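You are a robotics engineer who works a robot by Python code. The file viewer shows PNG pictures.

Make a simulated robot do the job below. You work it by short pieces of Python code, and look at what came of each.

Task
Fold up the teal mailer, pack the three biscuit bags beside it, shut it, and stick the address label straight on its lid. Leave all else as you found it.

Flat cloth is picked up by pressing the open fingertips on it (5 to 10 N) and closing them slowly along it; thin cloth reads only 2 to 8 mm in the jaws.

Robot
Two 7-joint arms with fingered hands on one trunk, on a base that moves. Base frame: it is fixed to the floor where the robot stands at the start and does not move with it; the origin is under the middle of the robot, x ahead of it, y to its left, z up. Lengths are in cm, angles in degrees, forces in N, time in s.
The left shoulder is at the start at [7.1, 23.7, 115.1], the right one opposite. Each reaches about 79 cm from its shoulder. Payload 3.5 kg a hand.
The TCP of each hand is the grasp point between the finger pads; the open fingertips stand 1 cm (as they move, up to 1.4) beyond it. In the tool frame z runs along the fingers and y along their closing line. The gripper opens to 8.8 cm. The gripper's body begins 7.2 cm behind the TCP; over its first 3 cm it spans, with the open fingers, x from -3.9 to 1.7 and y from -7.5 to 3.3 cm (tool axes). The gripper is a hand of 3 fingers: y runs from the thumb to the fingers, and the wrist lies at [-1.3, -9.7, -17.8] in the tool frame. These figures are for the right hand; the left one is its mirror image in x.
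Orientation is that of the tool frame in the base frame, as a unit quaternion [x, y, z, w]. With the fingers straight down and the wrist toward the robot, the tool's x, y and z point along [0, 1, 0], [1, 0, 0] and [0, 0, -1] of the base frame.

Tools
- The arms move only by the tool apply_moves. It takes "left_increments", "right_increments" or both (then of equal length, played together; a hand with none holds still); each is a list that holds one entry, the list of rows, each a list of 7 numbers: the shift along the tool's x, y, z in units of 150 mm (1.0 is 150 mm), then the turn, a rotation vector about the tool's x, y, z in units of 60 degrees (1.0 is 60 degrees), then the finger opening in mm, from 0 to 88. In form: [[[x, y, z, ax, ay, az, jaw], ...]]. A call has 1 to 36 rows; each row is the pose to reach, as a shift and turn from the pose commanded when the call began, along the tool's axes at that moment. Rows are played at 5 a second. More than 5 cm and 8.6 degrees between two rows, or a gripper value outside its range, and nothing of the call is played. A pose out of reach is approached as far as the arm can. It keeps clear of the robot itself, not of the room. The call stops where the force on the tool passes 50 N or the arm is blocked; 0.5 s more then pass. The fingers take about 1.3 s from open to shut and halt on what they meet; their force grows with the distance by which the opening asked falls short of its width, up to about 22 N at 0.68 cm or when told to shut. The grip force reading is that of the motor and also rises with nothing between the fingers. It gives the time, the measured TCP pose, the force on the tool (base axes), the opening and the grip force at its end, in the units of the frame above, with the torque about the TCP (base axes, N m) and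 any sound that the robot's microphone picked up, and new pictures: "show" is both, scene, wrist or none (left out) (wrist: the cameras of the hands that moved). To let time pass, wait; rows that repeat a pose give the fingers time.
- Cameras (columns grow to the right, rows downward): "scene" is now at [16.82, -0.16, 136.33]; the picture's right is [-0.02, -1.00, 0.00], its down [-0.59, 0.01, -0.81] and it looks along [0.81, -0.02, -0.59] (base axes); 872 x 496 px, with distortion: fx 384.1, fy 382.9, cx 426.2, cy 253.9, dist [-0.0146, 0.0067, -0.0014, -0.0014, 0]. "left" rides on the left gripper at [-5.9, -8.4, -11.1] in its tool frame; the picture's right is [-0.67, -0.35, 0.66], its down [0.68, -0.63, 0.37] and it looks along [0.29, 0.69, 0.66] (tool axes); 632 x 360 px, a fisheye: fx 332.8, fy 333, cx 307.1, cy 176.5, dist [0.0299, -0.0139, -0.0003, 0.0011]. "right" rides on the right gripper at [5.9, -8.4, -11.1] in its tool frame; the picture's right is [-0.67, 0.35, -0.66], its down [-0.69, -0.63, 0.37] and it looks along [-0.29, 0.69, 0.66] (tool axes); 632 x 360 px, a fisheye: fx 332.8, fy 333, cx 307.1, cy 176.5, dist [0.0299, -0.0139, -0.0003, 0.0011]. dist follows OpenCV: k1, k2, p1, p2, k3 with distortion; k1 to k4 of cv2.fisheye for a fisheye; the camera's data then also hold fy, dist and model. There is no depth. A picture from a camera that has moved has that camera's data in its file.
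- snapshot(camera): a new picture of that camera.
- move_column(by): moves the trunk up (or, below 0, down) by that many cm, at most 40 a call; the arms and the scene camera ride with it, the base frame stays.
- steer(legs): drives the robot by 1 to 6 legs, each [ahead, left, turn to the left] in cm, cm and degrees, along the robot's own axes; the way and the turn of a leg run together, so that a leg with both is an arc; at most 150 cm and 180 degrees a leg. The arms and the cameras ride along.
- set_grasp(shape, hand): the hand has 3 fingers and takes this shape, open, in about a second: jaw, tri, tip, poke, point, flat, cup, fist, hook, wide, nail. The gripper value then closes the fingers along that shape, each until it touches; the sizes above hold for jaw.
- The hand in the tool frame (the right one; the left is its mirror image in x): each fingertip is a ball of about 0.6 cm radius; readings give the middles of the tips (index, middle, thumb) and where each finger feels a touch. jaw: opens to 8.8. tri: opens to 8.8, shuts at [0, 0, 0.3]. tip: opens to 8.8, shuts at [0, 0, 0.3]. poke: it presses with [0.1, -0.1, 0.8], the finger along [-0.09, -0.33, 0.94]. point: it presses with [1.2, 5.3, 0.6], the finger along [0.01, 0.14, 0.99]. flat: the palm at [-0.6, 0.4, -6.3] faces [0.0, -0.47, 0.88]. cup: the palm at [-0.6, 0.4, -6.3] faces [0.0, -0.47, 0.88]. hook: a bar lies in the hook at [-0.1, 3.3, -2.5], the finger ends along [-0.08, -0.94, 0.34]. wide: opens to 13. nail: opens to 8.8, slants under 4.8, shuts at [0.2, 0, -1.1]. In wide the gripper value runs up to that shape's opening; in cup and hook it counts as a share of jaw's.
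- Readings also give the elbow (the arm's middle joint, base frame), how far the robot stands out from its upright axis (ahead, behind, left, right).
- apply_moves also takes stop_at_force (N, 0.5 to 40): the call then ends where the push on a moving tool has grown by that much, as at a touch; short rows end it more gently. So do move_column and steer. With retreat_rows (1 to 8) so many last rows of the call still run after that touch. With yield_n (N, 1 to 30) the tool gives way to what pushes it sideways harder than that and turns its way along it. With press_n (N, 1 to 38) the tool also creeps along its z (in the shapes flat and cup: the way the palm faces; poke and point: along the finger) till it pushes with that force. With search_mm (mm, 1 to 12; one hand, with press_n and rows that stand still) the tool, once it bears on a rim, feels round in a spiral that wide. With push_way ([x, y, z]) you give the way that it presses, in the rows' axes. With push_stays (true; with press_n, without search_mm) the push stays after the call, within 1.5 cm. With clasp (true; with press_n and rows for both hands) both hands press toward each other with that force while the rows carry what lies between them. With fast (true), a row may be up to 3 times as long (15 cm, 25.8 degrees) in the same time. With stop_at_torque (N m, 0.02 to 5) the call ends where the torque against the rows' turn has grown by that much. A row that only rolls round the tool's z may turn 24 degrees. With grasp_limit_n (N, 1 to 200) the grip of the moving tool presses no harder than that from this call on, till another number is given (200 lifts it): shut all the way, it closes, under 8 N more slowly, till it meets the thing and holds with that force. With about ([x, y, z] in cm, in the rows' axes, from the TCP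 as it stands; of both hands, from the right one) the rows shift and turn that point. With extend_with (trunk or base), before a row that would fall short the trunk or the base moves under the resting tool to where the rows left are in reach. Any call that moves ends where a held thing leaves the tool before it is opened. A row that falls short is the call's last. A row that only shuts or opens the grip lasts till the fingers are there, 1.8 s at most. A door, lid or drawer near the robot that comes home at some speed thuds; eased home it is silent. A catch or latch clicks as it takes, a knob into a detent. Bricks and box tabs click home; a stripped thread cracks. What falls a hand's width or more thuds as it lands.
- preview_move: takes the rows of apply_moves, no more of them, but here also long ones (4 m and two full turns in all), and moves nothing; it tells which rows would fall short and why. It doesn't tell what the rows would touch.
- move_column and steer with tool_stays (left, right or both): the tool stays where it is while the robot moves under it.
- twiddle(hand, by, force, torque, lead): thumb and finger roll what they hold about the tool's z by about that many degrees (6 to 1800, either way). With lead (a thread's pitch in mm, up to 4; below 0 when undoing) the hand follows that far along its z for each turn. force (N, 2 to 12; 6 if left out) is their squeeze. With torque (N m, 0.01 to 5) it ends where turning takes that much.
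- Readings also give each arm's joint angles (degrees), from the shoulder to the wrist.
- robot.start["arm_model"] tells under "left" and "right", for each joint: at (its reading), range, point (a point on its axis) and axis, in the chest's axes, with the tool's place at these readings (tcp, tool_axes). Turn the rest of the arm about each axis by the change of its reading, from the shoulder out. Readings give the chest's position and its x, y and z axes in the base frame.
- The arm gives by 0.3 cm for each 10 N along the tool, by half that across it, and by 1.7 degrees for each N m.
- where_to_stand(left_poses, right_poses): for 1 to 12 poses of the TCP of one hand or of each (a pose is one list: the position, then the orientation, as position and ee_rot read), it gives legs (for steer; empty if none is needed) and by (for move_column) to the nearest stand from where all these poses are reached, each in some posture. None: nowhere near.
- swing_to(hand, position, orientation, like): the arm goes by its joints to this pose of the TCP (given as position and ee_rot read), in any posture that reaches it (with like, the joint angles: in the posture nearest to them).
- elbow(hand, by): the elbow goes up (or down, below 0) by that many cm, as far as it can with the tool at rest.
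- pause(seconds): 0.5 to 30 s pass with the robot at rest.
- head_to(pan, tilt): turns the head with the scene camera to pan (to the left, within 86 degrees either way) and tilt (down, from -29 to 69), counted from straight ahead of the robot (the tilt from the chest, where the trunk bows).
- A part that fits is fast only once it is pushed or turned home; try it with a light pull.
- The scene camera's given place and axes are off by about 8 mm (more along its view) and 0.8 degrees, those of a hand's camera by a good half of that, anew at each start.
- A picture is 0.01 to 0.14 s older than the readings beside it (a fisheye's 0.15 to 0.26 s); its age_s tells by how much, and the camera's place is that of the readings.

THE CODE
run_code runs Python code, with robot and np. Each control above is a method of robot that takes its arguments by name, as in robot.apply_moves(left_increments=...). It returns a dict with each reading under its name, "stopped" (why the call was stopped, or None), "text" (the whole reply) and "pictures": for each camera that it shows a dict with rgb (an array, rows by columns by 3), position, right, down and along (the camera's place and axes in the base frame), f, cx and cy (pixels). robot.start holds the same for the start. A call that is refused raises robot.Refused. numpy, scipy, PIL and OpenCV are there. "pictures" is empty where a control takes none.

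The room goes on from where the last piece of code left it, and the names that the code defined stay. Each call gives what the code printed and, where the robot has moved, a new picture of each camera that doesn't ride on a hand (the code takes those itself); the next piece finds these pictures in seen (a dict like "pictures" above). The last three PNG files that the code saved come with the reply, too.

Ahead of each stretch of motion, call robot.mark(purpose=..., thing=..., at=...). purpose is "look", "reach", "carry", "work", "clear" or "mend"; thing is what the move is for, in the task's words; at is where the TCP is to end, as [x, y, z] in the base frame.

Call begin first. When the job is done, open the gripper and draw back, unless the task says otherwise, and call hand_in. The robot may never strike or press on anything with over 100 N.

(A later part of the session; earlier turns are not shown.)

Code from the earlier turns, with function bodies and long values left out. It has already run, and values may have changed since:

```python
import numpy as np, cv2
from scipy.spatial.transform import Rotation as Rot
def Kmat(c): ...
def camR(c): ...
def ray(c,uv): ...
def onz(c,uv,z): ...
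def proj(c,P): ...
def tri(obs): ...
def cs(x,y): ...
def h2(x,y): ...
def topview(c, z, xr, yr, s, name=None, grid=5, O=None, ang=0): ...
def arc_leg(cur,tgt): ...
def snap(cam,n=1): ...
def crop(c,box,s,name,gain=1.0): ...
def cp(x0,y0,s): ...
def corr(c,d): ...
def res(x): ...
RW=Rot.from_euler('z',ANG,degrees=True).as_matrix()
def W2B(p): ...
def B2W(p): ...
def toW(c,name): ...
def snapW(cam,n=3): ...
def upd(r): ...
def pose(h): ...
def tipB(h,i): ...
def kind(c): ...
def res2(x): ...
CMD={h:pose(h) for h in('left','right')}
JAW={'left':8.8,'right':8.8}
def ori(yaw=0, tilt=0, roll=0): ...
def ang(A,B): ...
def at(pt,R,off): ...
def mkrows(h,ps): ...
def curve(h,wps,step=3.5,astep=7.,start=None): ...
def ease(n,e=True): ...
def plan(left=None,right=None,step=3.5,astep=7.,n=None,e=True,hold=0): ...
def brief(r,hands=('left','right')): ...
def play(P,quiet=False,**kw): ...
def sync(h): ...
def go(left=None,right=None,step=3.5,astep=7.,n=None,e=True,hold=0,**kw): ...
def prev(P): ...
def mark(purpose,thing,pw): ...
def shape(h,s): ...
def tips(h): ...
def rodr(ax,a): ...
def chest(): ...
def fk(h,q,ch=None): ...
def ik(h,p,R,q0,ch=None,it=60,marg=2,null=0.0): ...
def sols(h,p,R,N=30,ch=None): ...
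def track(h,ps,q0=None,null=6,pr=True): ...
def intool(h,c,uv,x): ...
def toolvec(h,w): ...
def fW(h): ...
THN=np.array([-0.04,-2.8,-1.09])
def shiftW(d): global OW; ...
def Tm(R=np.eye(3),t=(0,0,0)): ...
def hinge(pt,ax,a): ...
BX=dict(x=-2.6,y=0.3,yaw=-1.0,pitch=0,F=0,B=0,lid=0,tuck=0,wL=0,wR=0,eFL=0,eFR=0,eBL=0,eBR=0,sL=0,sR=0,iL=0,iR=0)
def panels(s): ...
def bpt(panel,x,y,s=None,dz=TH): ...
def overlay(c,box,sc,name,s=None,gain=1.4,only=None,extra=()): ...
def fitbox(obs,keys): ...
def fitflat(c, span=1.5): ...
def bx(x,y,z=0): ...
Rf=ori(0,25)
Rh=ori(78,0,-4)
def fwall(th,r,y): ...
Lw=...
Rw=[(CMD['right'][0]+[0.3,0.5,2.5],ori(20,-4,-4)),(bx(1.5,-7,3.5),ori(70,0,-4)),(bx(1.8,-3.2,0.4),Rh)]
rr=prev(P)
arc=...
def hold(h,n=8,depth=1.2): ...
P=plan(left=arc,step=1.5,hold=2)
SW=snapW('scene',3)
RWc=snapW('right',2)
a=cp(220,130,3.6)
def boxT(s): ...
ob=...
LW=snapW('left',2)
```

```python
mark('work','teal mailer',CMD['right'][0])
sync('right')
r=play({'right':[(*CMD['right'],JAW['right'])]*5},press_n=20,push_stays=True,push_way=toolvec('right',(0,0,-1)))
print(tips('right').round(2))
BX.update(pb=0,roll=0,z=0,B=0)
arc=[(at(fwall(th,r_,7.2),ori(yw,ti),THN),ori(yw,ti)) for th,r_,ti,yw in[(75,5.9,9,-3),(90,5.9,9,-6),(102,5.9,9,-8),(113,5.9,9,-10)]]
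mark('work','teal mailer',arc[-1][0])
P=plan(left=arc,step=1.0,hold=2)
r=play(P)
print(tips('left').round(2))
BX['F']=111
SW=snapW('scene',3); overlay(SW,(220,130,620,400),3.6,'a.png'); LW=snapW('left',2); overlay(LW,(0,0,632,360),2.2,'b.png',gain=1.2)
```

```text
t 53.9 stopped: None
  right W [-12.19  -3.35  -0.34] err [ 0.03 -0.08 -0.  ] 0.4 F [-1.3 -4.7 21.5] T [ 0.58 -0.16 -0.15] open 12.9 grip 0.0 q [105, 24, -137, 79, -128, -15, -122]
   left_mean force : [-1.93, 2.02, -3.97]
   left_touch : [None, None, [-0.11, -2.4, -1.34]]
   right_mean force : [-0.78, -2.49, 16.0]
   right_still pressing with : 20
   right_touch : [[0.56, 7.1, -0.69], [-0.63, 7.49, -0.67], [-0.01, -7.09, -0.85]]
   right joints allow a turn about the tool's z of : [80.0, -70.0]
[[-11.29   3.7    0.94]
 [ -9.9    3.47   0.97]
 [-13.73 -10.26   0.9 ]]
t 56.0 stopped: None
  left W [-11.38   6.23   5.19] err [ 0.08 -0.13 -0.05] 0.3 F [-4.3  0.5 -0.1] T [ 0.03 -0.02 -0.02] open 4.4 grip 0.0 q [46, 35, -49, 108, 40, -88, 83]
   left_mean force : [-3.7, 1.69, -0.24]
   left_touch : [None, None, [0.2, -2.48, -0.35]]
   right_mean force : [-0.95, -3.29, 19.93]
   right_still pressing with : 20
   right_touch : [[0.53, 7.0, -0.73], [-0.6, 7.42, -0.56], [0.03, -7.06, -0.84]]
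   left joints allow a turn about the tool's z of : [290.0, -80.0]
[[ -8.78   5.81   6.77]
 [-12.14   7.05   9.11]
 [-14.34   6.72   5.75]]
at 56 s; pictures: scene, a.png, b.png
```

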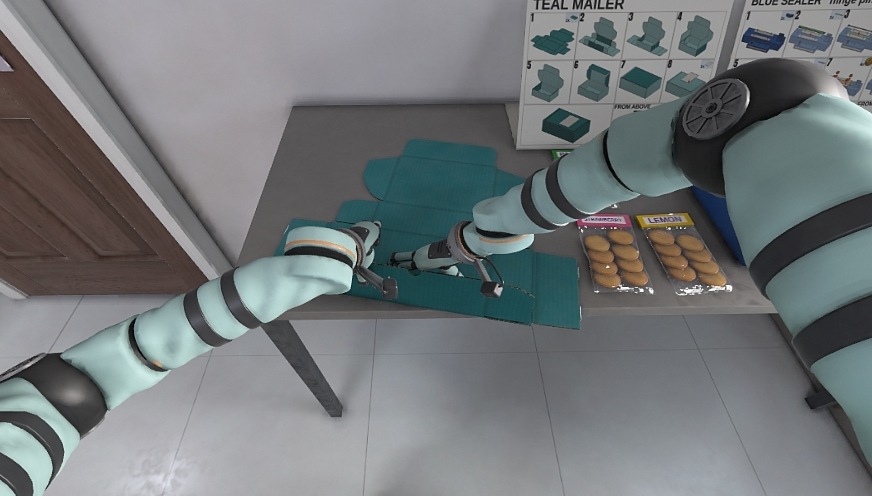

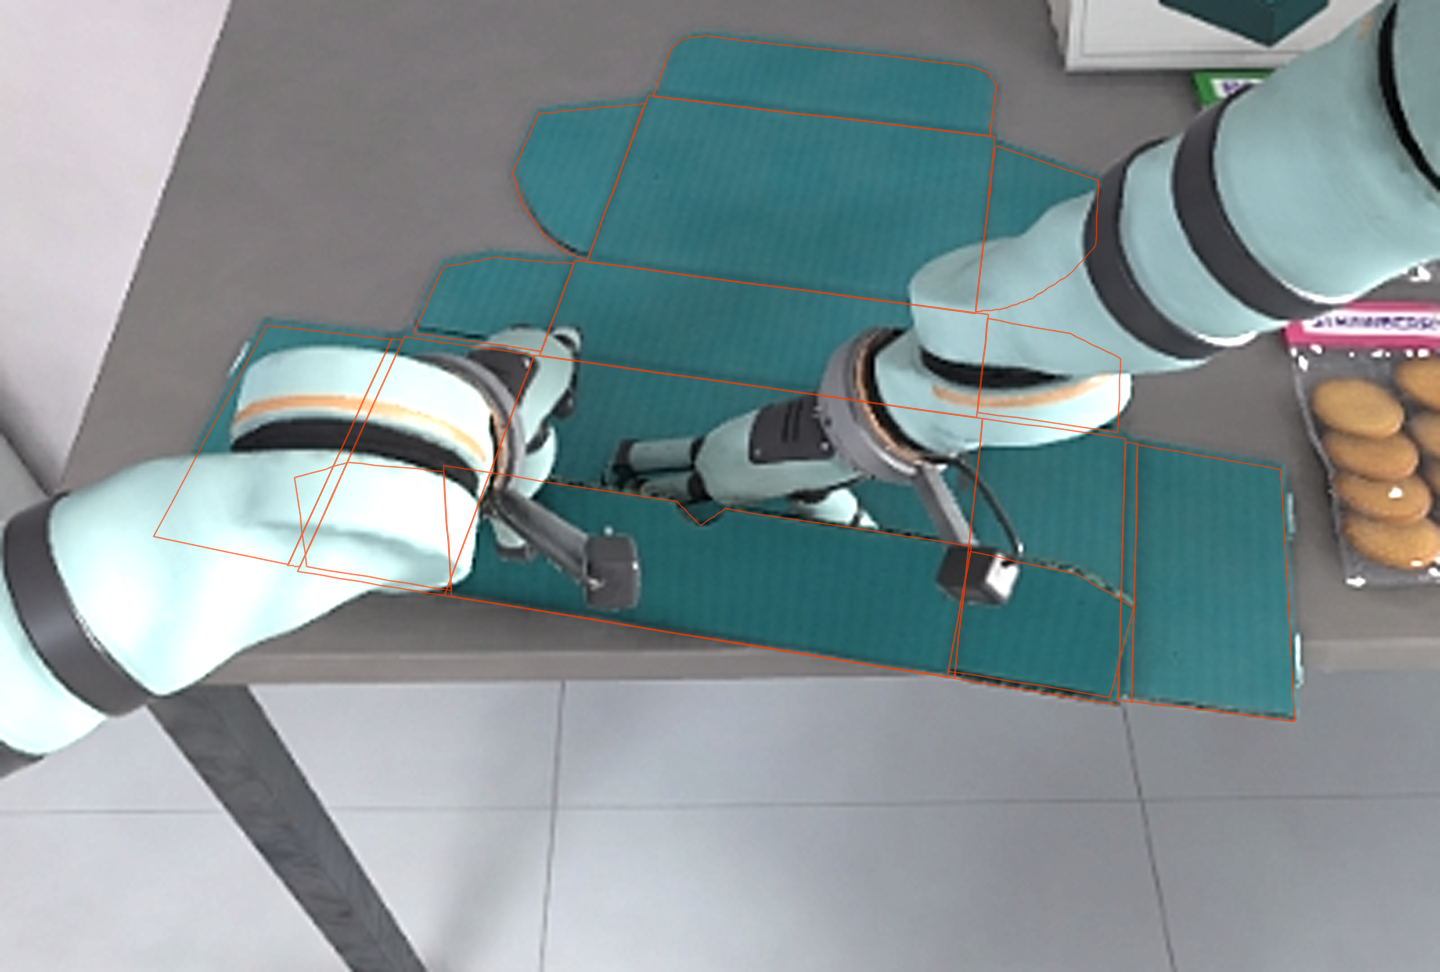

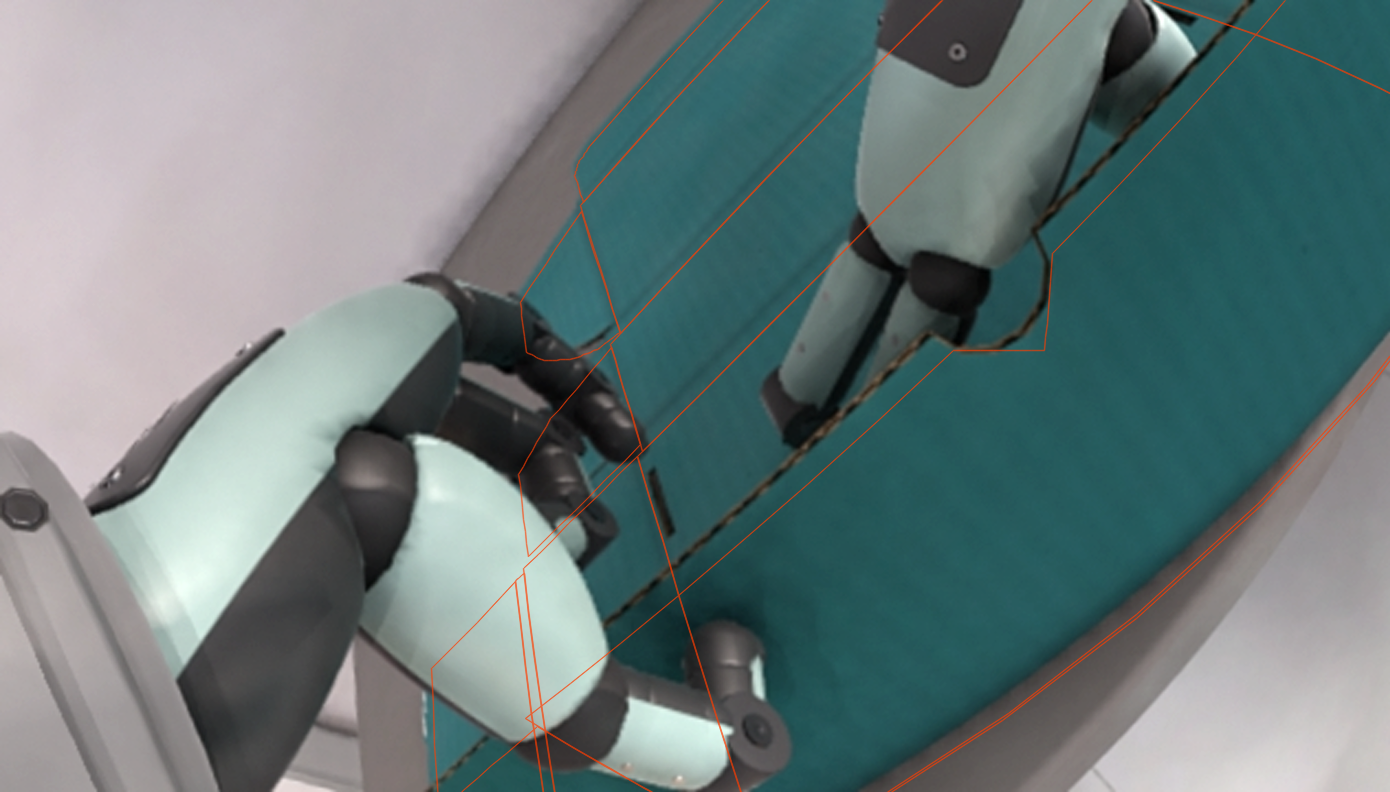

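```python
arc=[(at(fwall(th,5.9,7.2),ori(-10,9),THN),ori(-10,9)) for th in (100,88,78)]
mark('clear','teal mailer',arc[-1][0])
r=go(left=arc,step=1.2,hold=2)
BX['F']=80
SW=snapW('scene',3); overlay(SW,(220,130,620,400),3.6,'a.png'); LW=snapW('left',2); overlay(LW,(0,0,632,360),2.2,'b.png',gain=1.2)
```

```text
t 57.5 stopped: None
  left W [-14.73   7.25   4.99] err [ 0.24  0.19 -0.1 ] 0.3 F [-1.9 -0.   0.2] T [-0.01 -0.    0.  ] open 4.41 grip 0.1 q [42, 38, -49, 115, 39, -92, 86]
   left_mean force : [-0.74, 0.3, 0.27]
   left_touch : [None, None, [0.01, -2.27, -1.22]]
   right_mean force : [-0.15, -2.93, 19.67]
   right_still pressing with : 20
   right_touch : [[0.46, 7.04, -0.66], [-0.59, 7.5, -0.57], [0.12, -7.04, -0.92]]
   left joints allow a turn about the tool's z of : [300.0, -80.0]
at 58 s; pictures: scene, a.png, b.png
```

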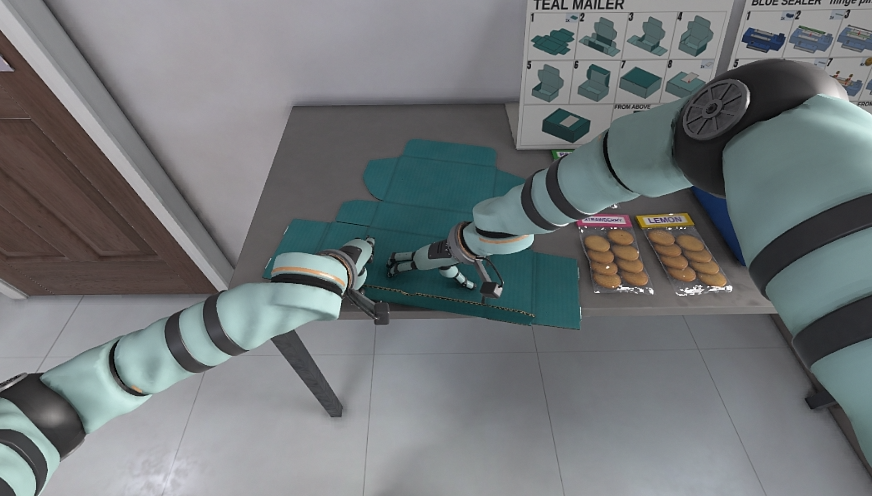

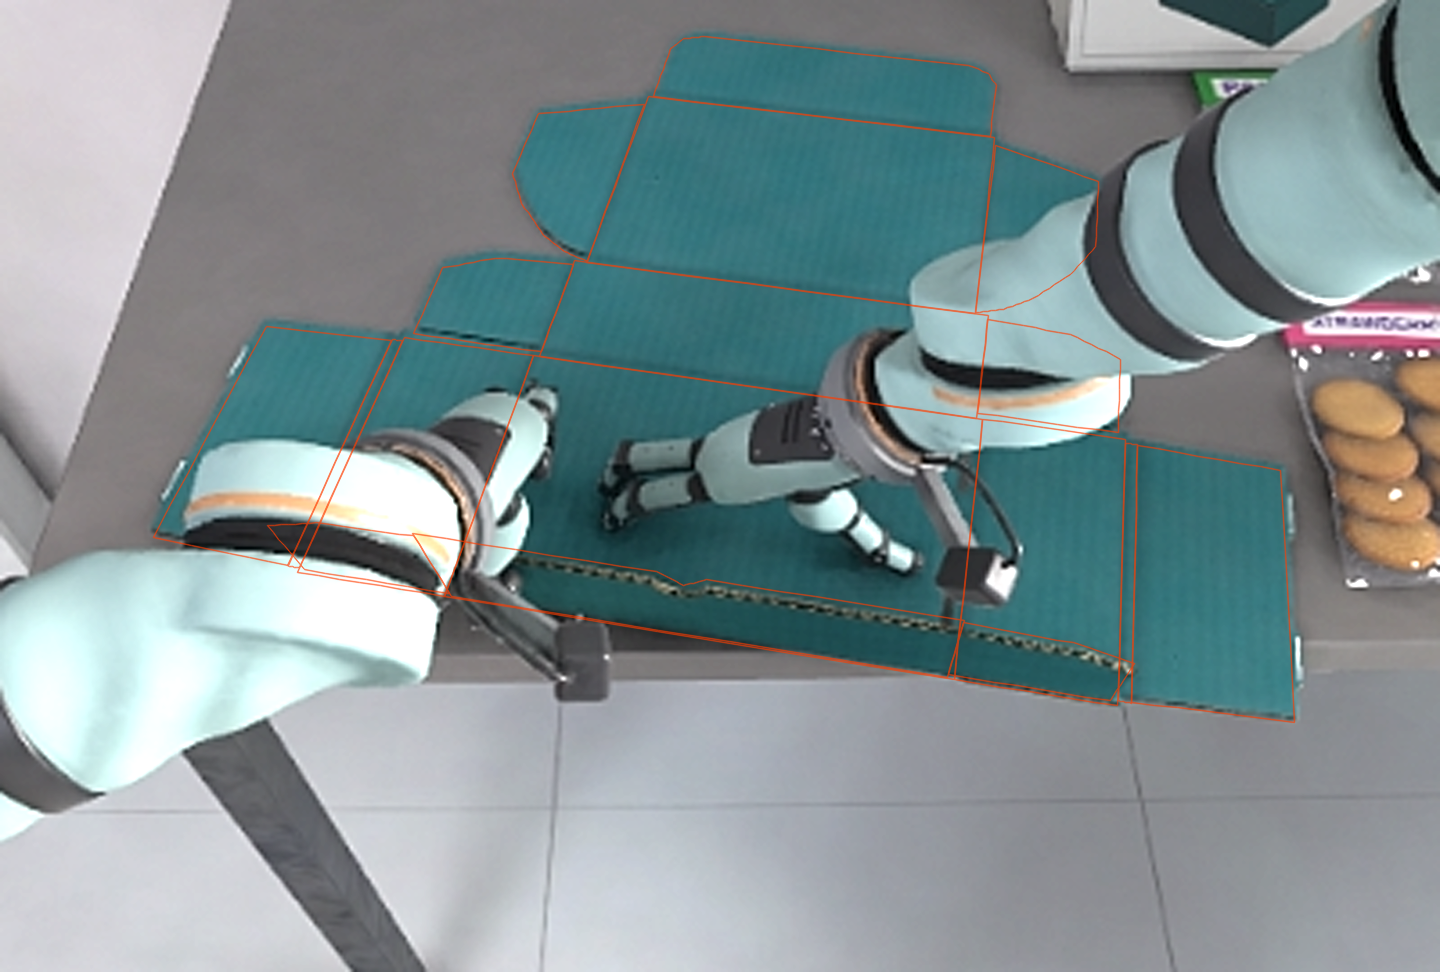

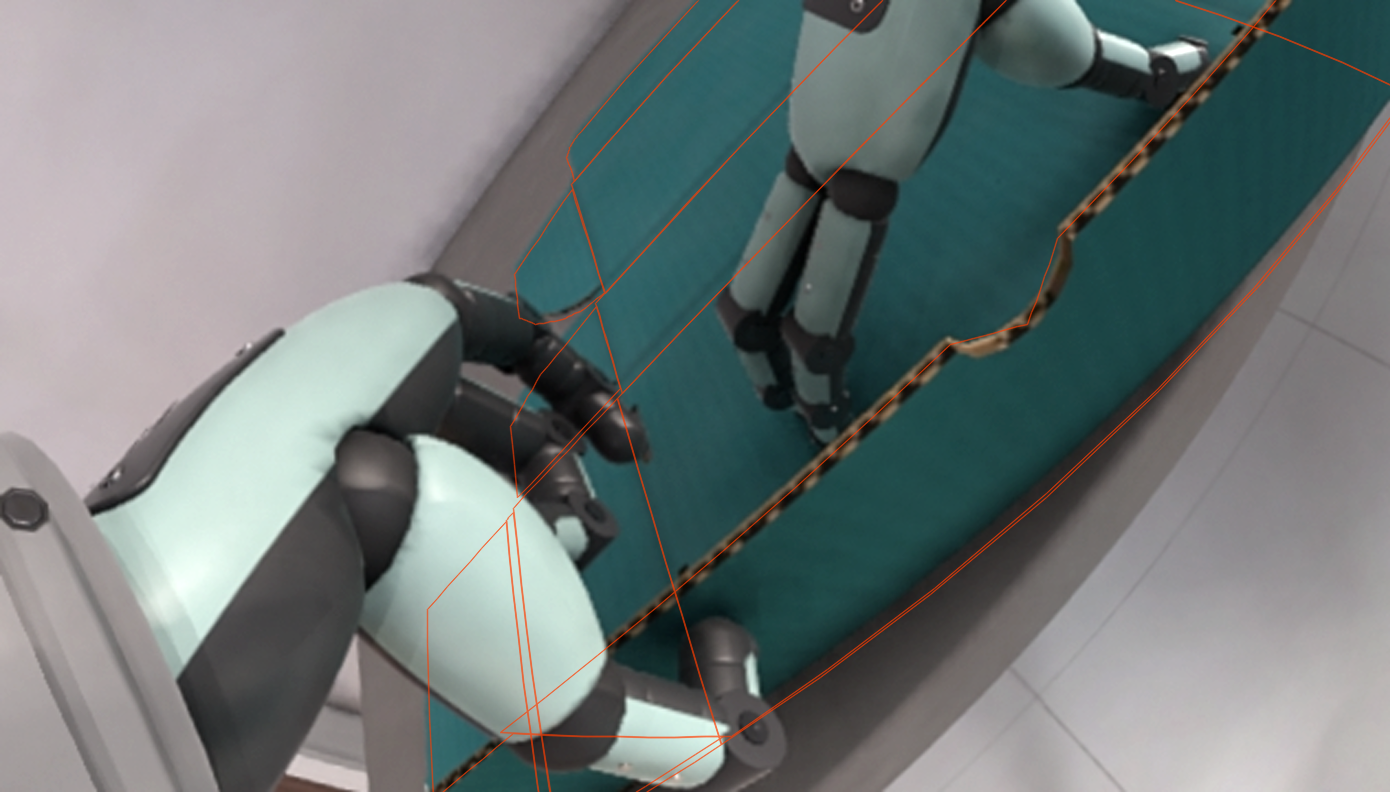

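```python
sync('right'); pR,RR_=CMD['right']
FM=np.array([-0.5,0,-1.2]); c0=pR+RR_@FM
R2=ori(78,1.3,15)
P=plan(right=[(at(c0,R2,FM),R2)],astep=5,e=False,hold=1); prev(P)
mark('work','teal mailer',P['right'][-1][0])
r=play(P,press_n=20,push_stays=True,push_way=toolvec('right',(0,0,-1)))
print(tips('right').round(2))
arc=[(at(fwall(th,5.9,7.2),ori(-10,ti),THN),ori(-10,ti)) for th,ti in ((92,9),(108,9),(120,10),(131,12))]
mark('work','teal mailer',arc[-1][0])
r=go(left=arc,step=1.3,hold=2)
BX['F']=129
SW=snapW('scene',3); overlay(SW,(220,130,620,400),3.6,'a.png'); LW=snapW('left',2); overlay(LW,(0,0,632,360),2.2,'b.png',gain=1.2)
```

```text
every row is in reach
right fingertips at the last pose, as now bent (base frame): [[82.4, 51.2, 78.3], [83.6, 50.5, 77.8], [75.6, 38.7, 78.1]]
t 59.0 stopped: None
  right W [-12.24  -3.17  -0.21] err [ 0.25 -0.26  0.59] 0.8 F [ 3.  -4.  19.9] T [ 0.76 -0.33 -0.39] open 12.96 grip 0.0 q [103, 16, -147, 60, -128, -48, -87]
   left_touch : [None, None, [0.01, -2.29, -1.22]]
   right_still pressing with : 20
   right_touch : [None, [-1.1, 7.65, -0.75], [0.08, -7.05, -0.92]]
   right joints allow a turn about the tool's z of : [150.0, -20.0]
[[-10.89   3.75   1.26]
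 [ -9.61   3.51   1.  ]
 [-13.5  -10.17   0.86]]
t 60.8 stopped: None
  left W [-9.76  6.04  4.53] err [ 0.    0.01 -0.1 ] 0.3 F [-3.9  0.8  1.2] T [0.01 0.04 0.01] open 4.37 grip 0.1 q [46, 35, -50, 104, 35, -83, 82]
   left_mean force : [-3.32, 2.2, 0.97]
   left_touch : [None, None, [0.24, -2.46, -0.39]]
   right_mean force : [-0.12, -3.16, 20.87]
   right_still pressing with : 20
   right_touch : [None, [-1.26, 7.5, -0.65], [-0.12, -7.17, -0.88]]
   left joints allow a turn about the tool's z of : [290.0, -90.0]
at 61 s; pictures: scene, a.png, b.png
```

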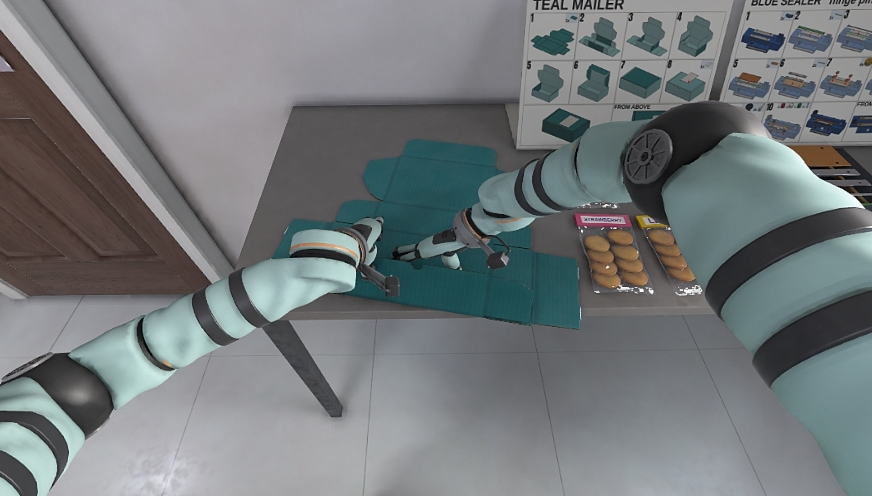

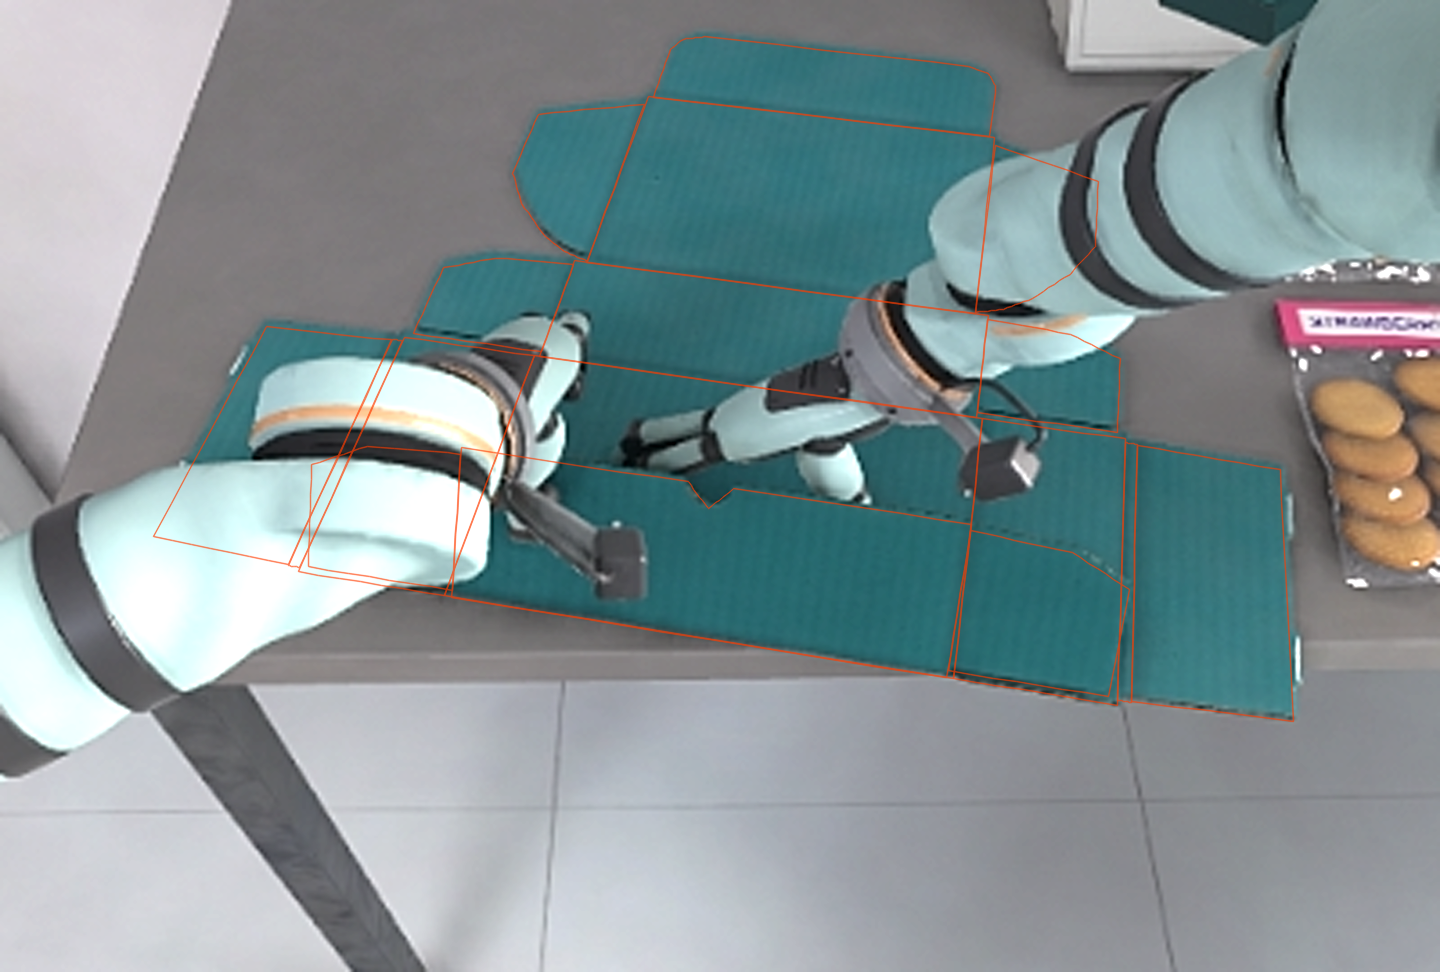

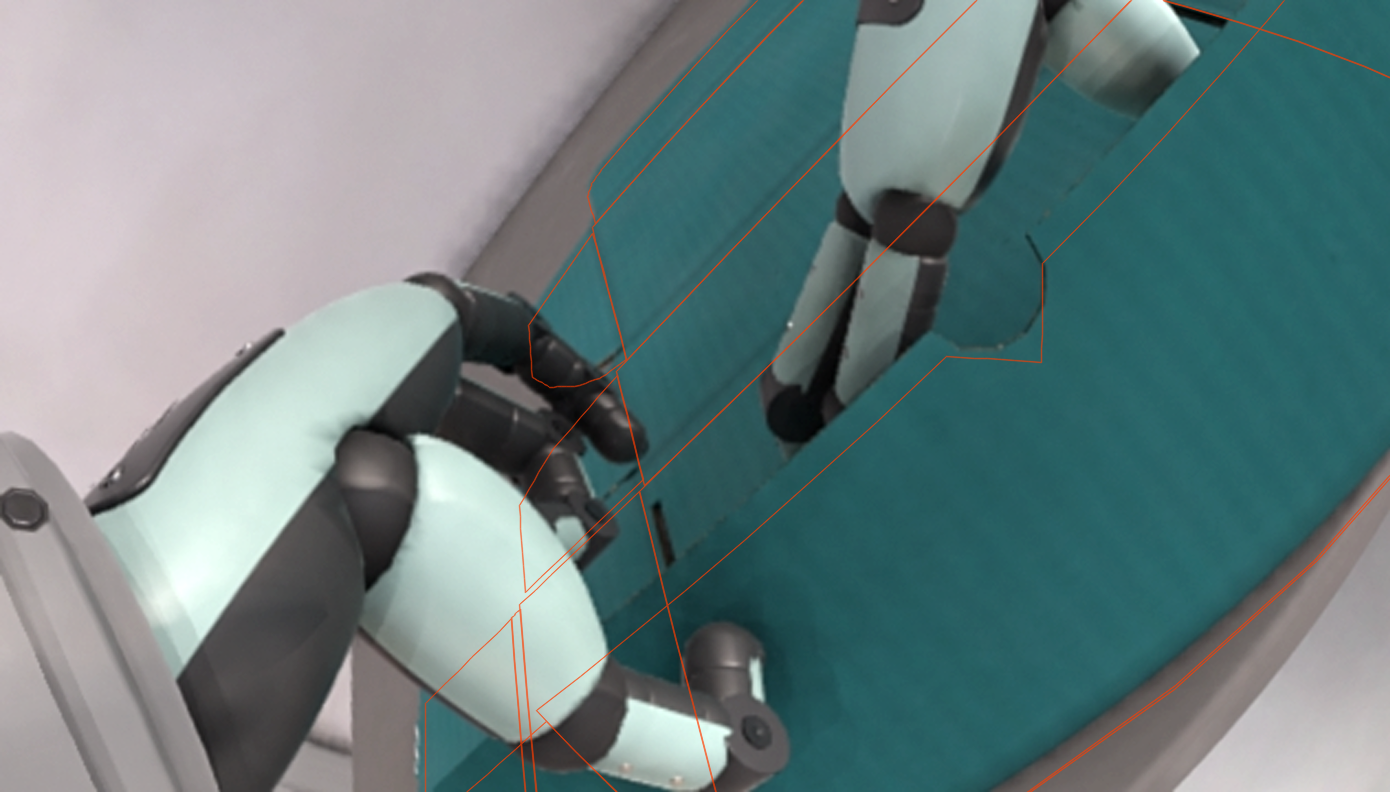

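```python
arc=[(at(fwall(th,5.9,7.2),ori(-10,ti),THN),ori(-10,ti)) for th,ti in ((112,9),(94,6),(76,3))]
mark('clear','teal mailer',arc[-1][0])
r=go(left=arc,step=1.6,hold=1)
BX['F']=88
SW=snapW('scene',3); overlay(SW,(220,130,620,400),3.6,'a.png'); LW=snapW('left',2); overlay(LW,(0,0,632,360),2.2,'b.png',gain=1.2)
```

```text
t 62.5 stopped: None
  left W [-15.21   7.09   4.58] err [ 0.03 -0.03 -0.13] 0.1 F [-0.8 -0.1  0. ] T [-0.04  0.02  0.02] open 4.46 grip 0.0 q [44, 37, -48, 113, 48, -96, 86]
   left_touch : [None, None, [-0.06, -2.32, -1.25]]
   right_still pressing with : 20
   right_touch : [None, [-1.36, 7.49, -0.59], [-0.01, -7.07, -0.85]]
   left joints allow a turn about the tool's z of : [290.0, -80.0]
at 62 s; pictures: scene, a.png, b.png
```

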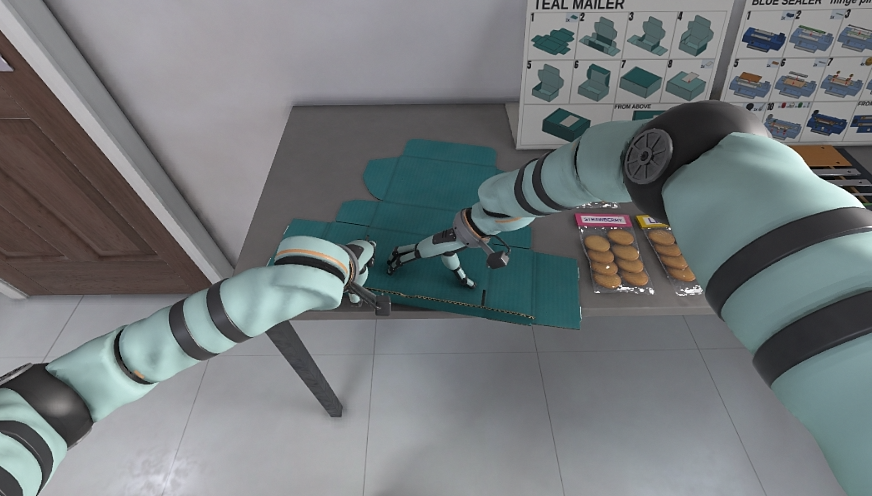

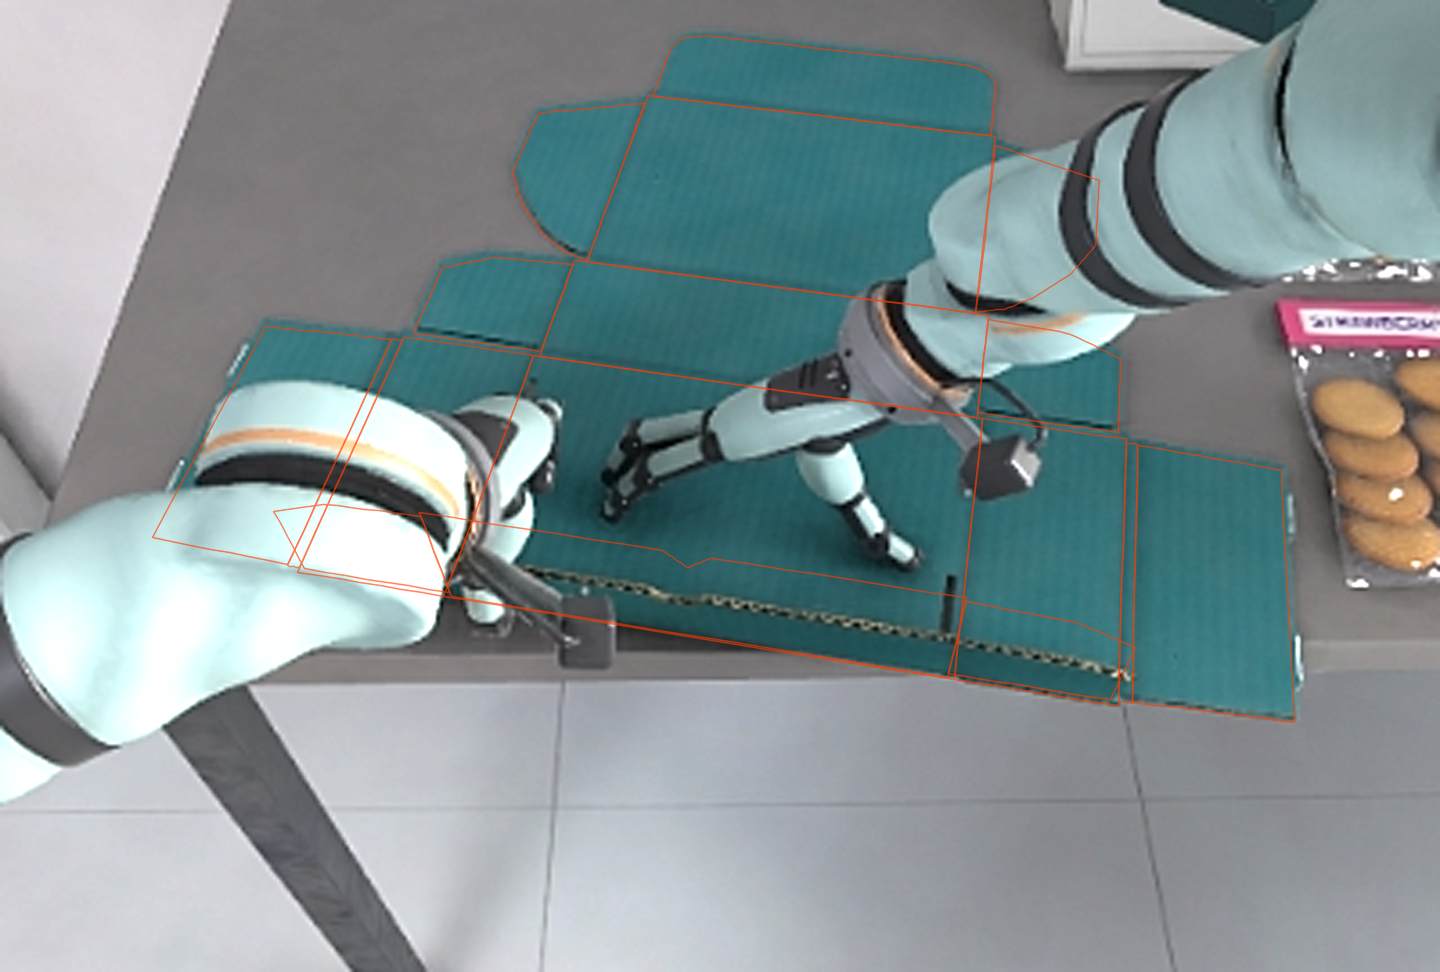

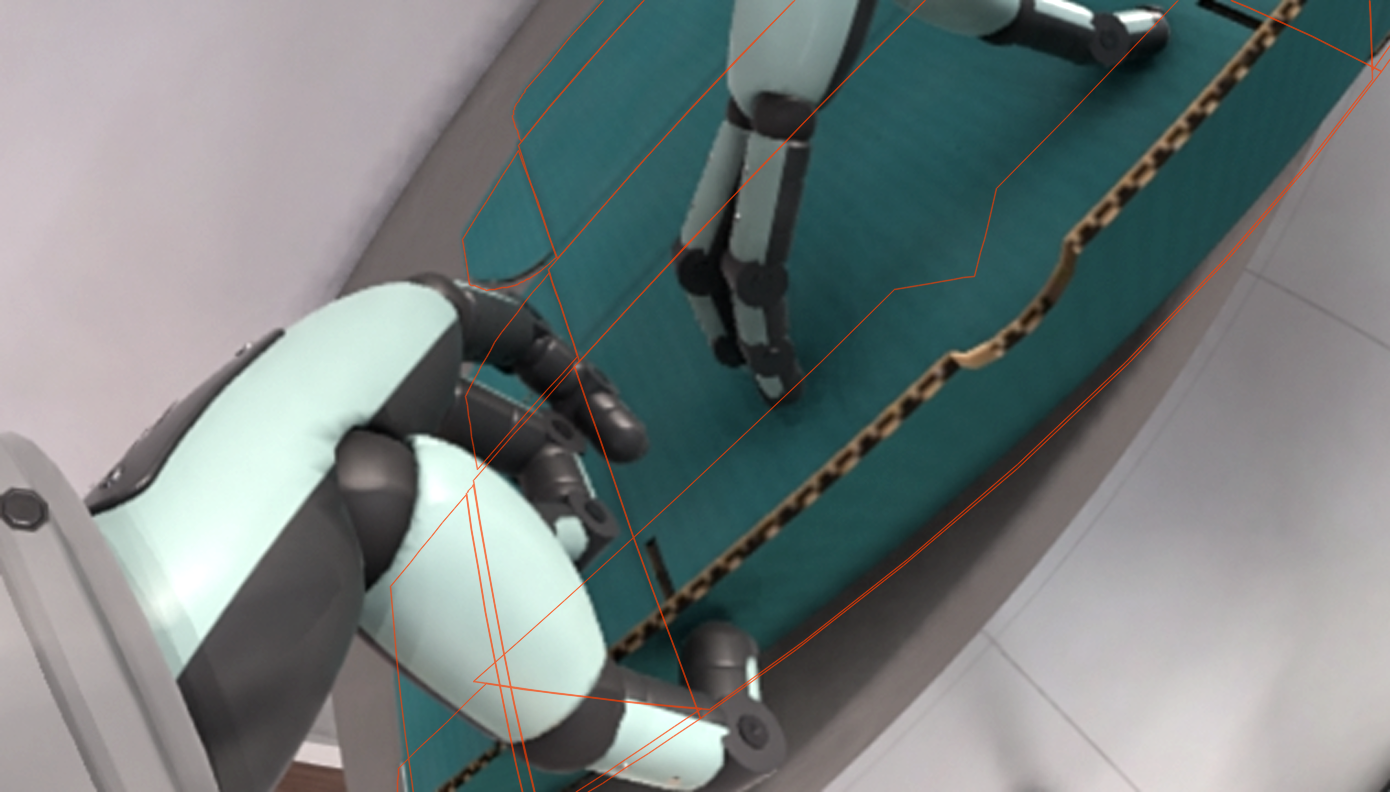

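```python
r=robot.pause(seconds=0.6); upd(r); print(np.array(r['left_mean force'])@RW, r.get('left_touch'))
arc=[(at(fwall(th,5.9,7.2),ori(-10,ti),THN),ori(-10,ti)) for th,ti in ((66,5),(56,8))]
mark('clear','teal mailer',arc[-1][0])
r=go(left=arc,step=1.0,hold=2)
BX['F']=65
SW=snapW('scene',3); overlay(SW,(220,130,620,400),3.6,'a.png'); LW=snapW('left',2); overlay(LW,(0,0,632,360),2.2,'b.png',gain=1.2)
```

```text
[-0.47250571  0.11152738 -0.39      ] [None, None, [-0.14, -2.37, -1.28]]
t 64.2 stopped: None
  left W [-16.63   7.37   3.79] err [ 0.26 -0.08 -0.08] 0.1 F [ 0.1 -0.1  0.6] T [ 0.01  0.   -0.02] open 4.33 grip 0.1 q [39, 38, -50, 118, 38, -93, 88]
   left_mean force : [0.05, -0.14, -0.18]
   right_mean force : [0.61, -2.4, 19.81]
   right_still pressing with : 20
   right_touch : [None, [-1.31, 7.47, -0.6], [-0.01, -7.1, -0.85]]
   left joints allow a turn about the tool's z of : [300.0, -70.0]
at 64 s; pictures: scene, a.png, b.png
```

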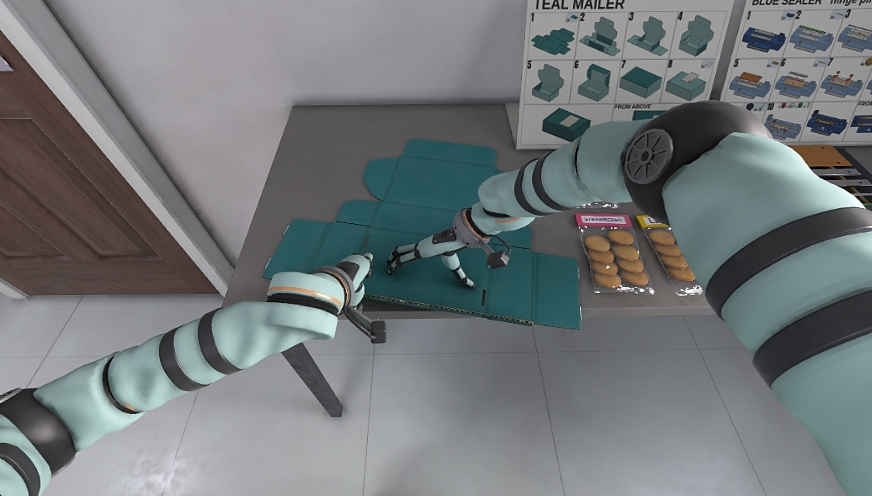

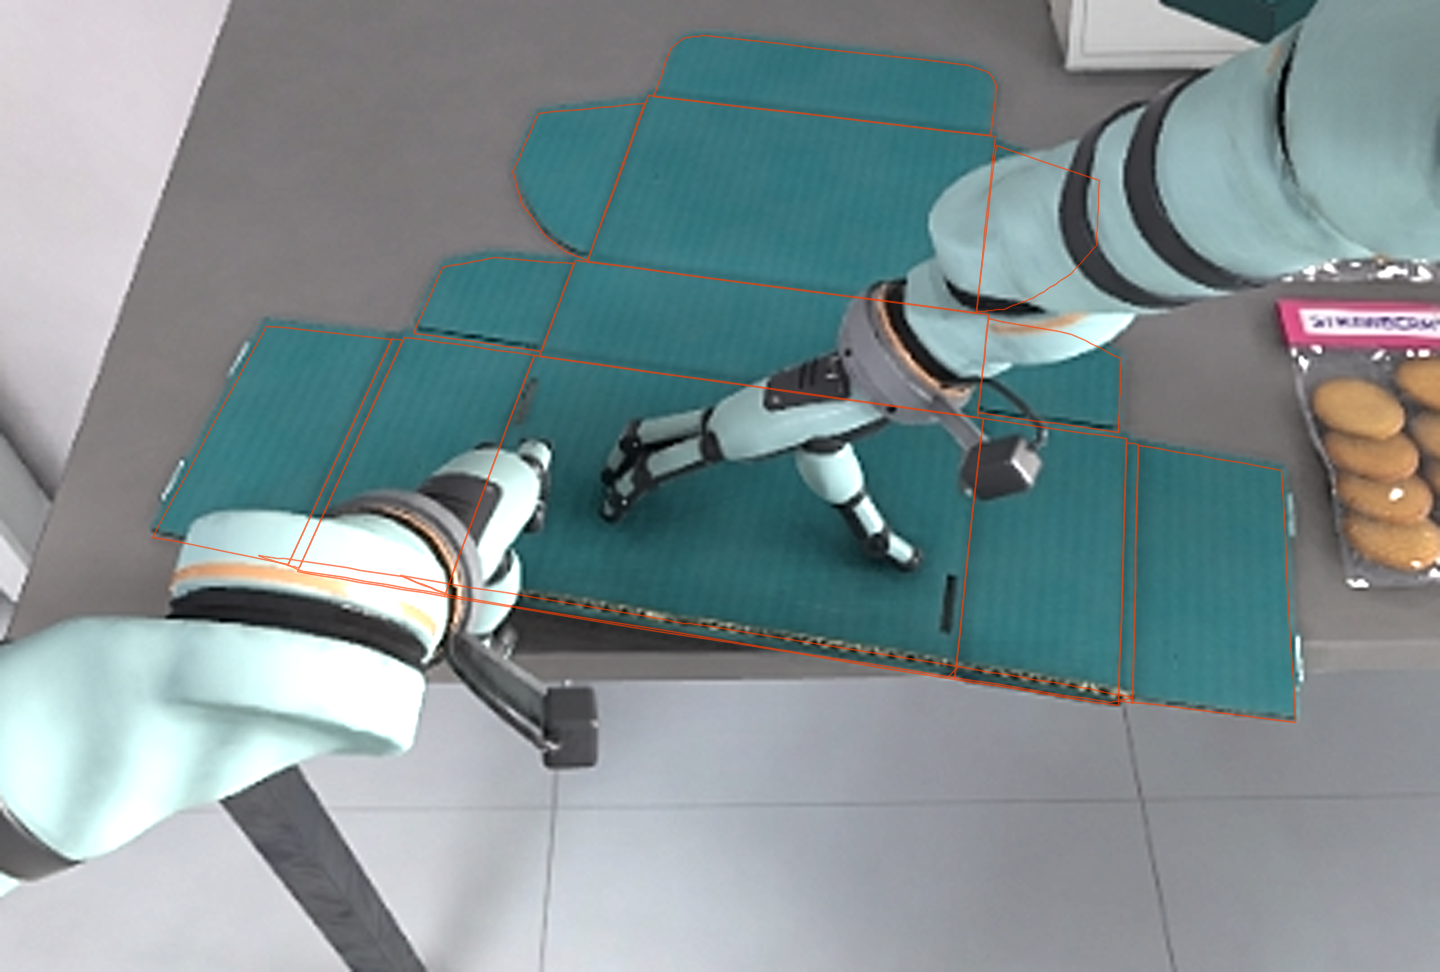

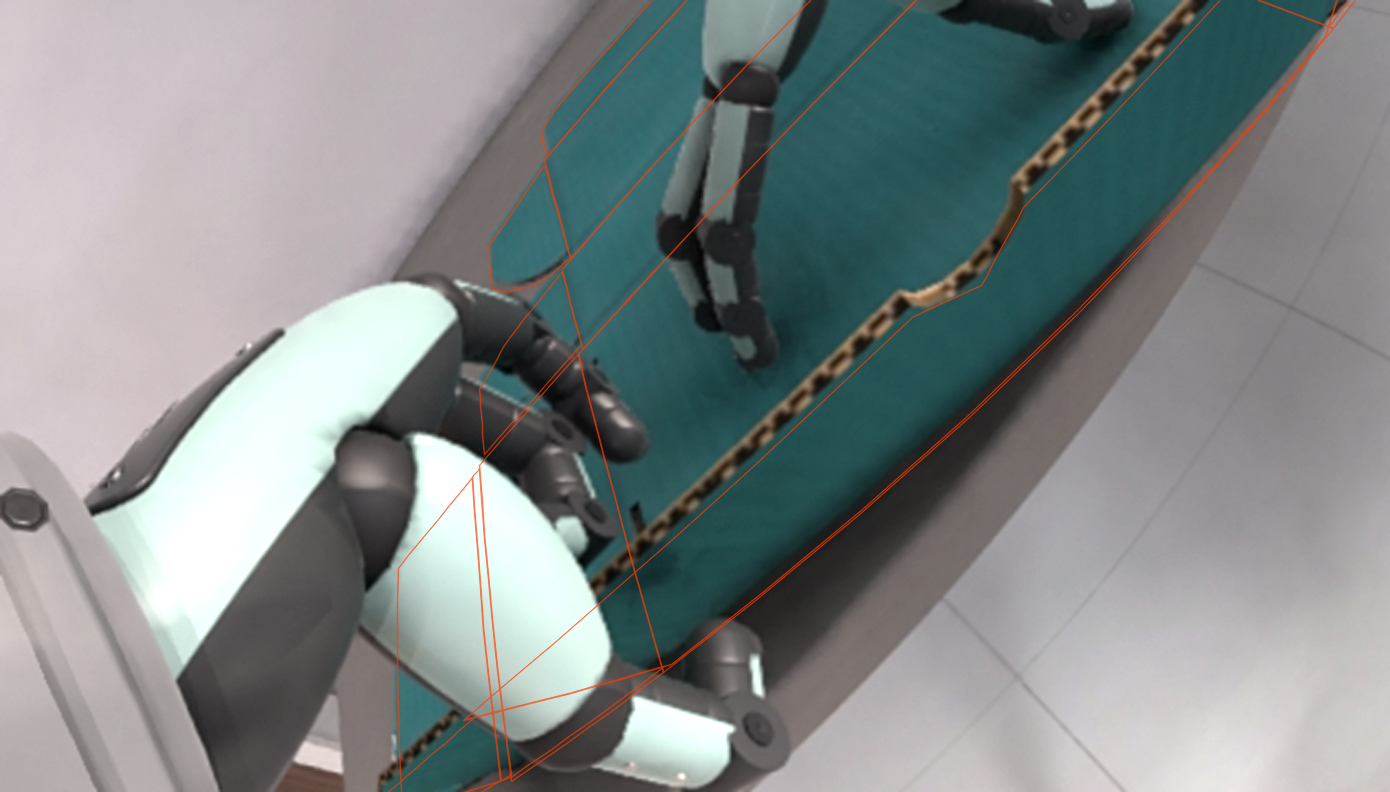

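```python
Rh=ori(78,0,-3)
sync('right')
mark('work','teal mailer',bx(2.8,-2.6,-0.4))
r=go(right=[(CMD['right'][0]+[0.8,0,1.5],ori(78,0.5,10)),(bx(2.6,-2.6,1.0),ori(78,0,0)),(bx(2.8,-2.6,0.2),Rh)],
     left=[(at(fwall(57,5.9,9.0),ori(-10,9),THN),ori(-10,9))],step=2)
hold('right',20)
arc=[(at(fwall(th,r_,9.0),ori(-10,ti),THN),ori(-10,ti)) for th,r_,ti in ((75,5.9,9),(95,5.9,9),(112,5.9,9),(129,5.9,11))]
mark('work','teal mailer',arc[-1][0])
r=go(left=arc,step=1.8,hold=2)
for i in range(2):
    r=robot.pause(seconds=1.0); upd(r); print(np.array(r['left_mean force'])@RW)
```

```text
t 65.7 stopped: None
  left W [-16.16   9.2    3.95] err [ 0.29  0.   -0.04] 0.3 F [-0.3 -0.2  0.4] T [-0.03 -0.02 -0.01] open 4.33 grip 0.0 q [38, 42, -49, 119, 37, -89, 86]
  right W [-7.76 -4.62  0.07] err [-0.21 -0.11 -0.13] 2.3 F [ 0.2 -1.3  1.7] T [ 0.21 -0.09  0.01] open 12.95 grip 0.0 q [105, 18, -144, 63, -139, -30, -98]
   right_touch : [None, [-0.59, 7.55, -0.59], None]
   left joints allow a turn about the tool's z of : [300.0, -80.0]
   right joints allow a turn about the tool's z of : [160.0, -30.0]
t 67.7 stopped: None
  right W [-7.72 -4.7  -0.32] err [ 0.05 -0.13 -0.27] 1.7 F [-0.9 -5.5 14.9] T [ 1.   -0.27  0.01] open 12.98 grip 0.0 q [103, 19, -142, 62, -139, -29, -100]
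   left_mean force : [0.35, 0.0, -0.01]
   right_mean force : [-2.18, -3.3, 11.61]
   right_still pressing with : 20
   right_touch : [[0.57, 7.15, -0.78], [-0.61, 7.7, -0.8], [0.07, -7.09, -0.71]]
   right joints allow a turn about the tool's z of : [150.0, -30.0]
[[ -6.82   2.29   0.95]
 [ -5.39   2.28   1.04]
 [ -9.22 -11.7    0.94]]
t 69.7 stopped: None
  left W [-9.38  7.9   4.85] err [0.21 0.07 0.16] 0.1 F [-1.8  1.   0.5] T [-0.02  0.02 -0.03] open 4.42 grip 0.2 q [46, 37, -48, 104, 37, -81, 79]
   left_mean force : [-3.11, 1.85, 0.94]
   left_touch : [None, None, [0.28, -2.44, -0.57]]
   right_mean force : [-1.72, -2.47, 19.35]
   right_still pressing with : 20
   right_touch : [[0.45, 7.0, -0.7], [-0.62, 7.71, -0.77], [-0.03, -7.13, -0.75]]
   left joints allow a turn about the tool's z of : [280.0, -90.0]
[-2.6257398   1.16494228  1.77      ]
[-1.164919    0.36913916  2.26      ]
at 72 s; pictures: scene
```

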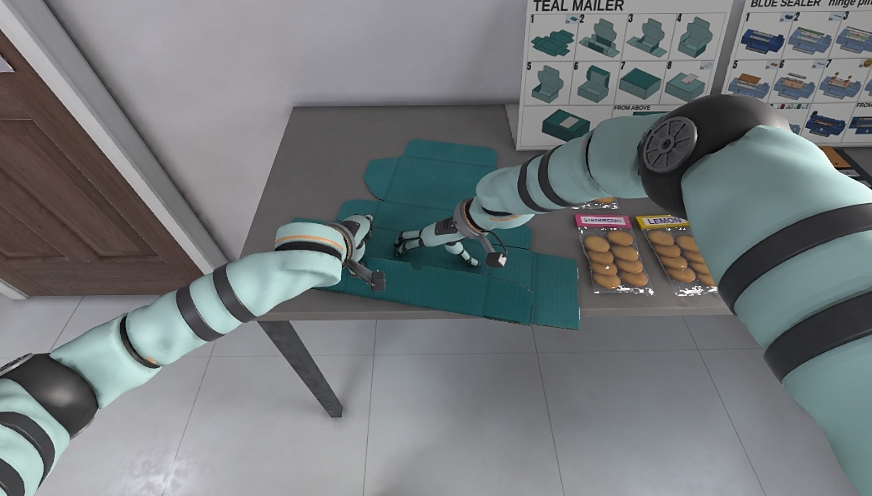

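```python
arc=[(at(fwall(th,r_,9.0),ori(-10,ti),THN),ori(-10,ti)) for th,r_,ti in ((142,5.9,11),(156,5.9,11),(170,5.9,11))]
mark('work','teal mailer',arc[-1][0])
r=go(left=arc,step=1.2,hold=4)
print(tips('left').round(2))
BX['F']=168
LW=snapW('left',2); overlay(LW,(0,0,632,360),2.2,'c.png',gain=1.2)
arc=[(at(fwall(th,r_,9.0),ori(-10,ti),THN),ori(-10,ti)) for th,r_,ti in ((150,5.9,11),(130,5.9,11),(110,5.9,9),(90,5.9,9),(74,5.9,9))]
mark('clear','teal mailer',arc[-1][0])
r=go(left=arc,step=1.8,hold=2)
BX['F']=85
SW=snapW('scene',3); overlay(SW,(220,130,620,400),3.6,'a.png'); LW=snapW('left',2); overlay(LW,(0,0,632,360),2.2,'b.png',gain=1.2)
```

```text
t 73.7 stopped: stopped in row 8 (left hand): the force on the tool passed its limit at 51 N (the readings are from after the stop); the commanded pose is now the measured one
  left W [-7.19  7.25  3.37] err [-0.14 -0.07  1.95] 2.4 F [-6.4  1.2 12.6] T [0.05 0.28 0.  ] open 4.31 grip 0.0 q [49, 35, -50, 97, 39, -78, 76]
   left_mean force : [-20.1, 12.48, 42.72]
   left_touch : [None, None, [0.22, -2.42, -0.35]]
   right_mean force : [6.5, -0.01, 16.65]
   right_touch : [None, [-0.33, 6.82, -0.3], [0.19, -7.1, -0.78]]
   left joints allow a turn about the tool's z of : [140.0, -110.0]
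   stops so far : 1, the hardest at 51 N
   stopped in row 8 (left hand) : the force on the tool passed its limit at 51 N (the readings are from after the stop); the commanded pose is now the measured one
[[ -4.59   6.81   4.93]
 [ -7.92   8.08   7.29]
 [-10.1    7.66   3.91]]
t 75.7 stopped: None
  left W [-14.99   8.98   4.85] err [ 0.01  0.08 -0.08] 1.0 F [0.2 0.4 0. ] T [-0.01 -0.    0.02] open 4.4 grip 0.0 q [39, 41, -48, 118, 37, -89, 85]
   left_mean force : [0.05, 0.12, 0.1]
   right_mean force : [-1.06, -2.89, 9.27]
   right_touch : [None, [-0.49, 7.6, -0.58], [0.05, -7.11, -0.8]]
   left joints allow a turn about the tool's z of : [300.0, -80.0]
   stops so far : 1, the hardest at 51 N
at 76 s; hardest force stop 51 N; pictures: scene, c.png, a.png, b.png
```

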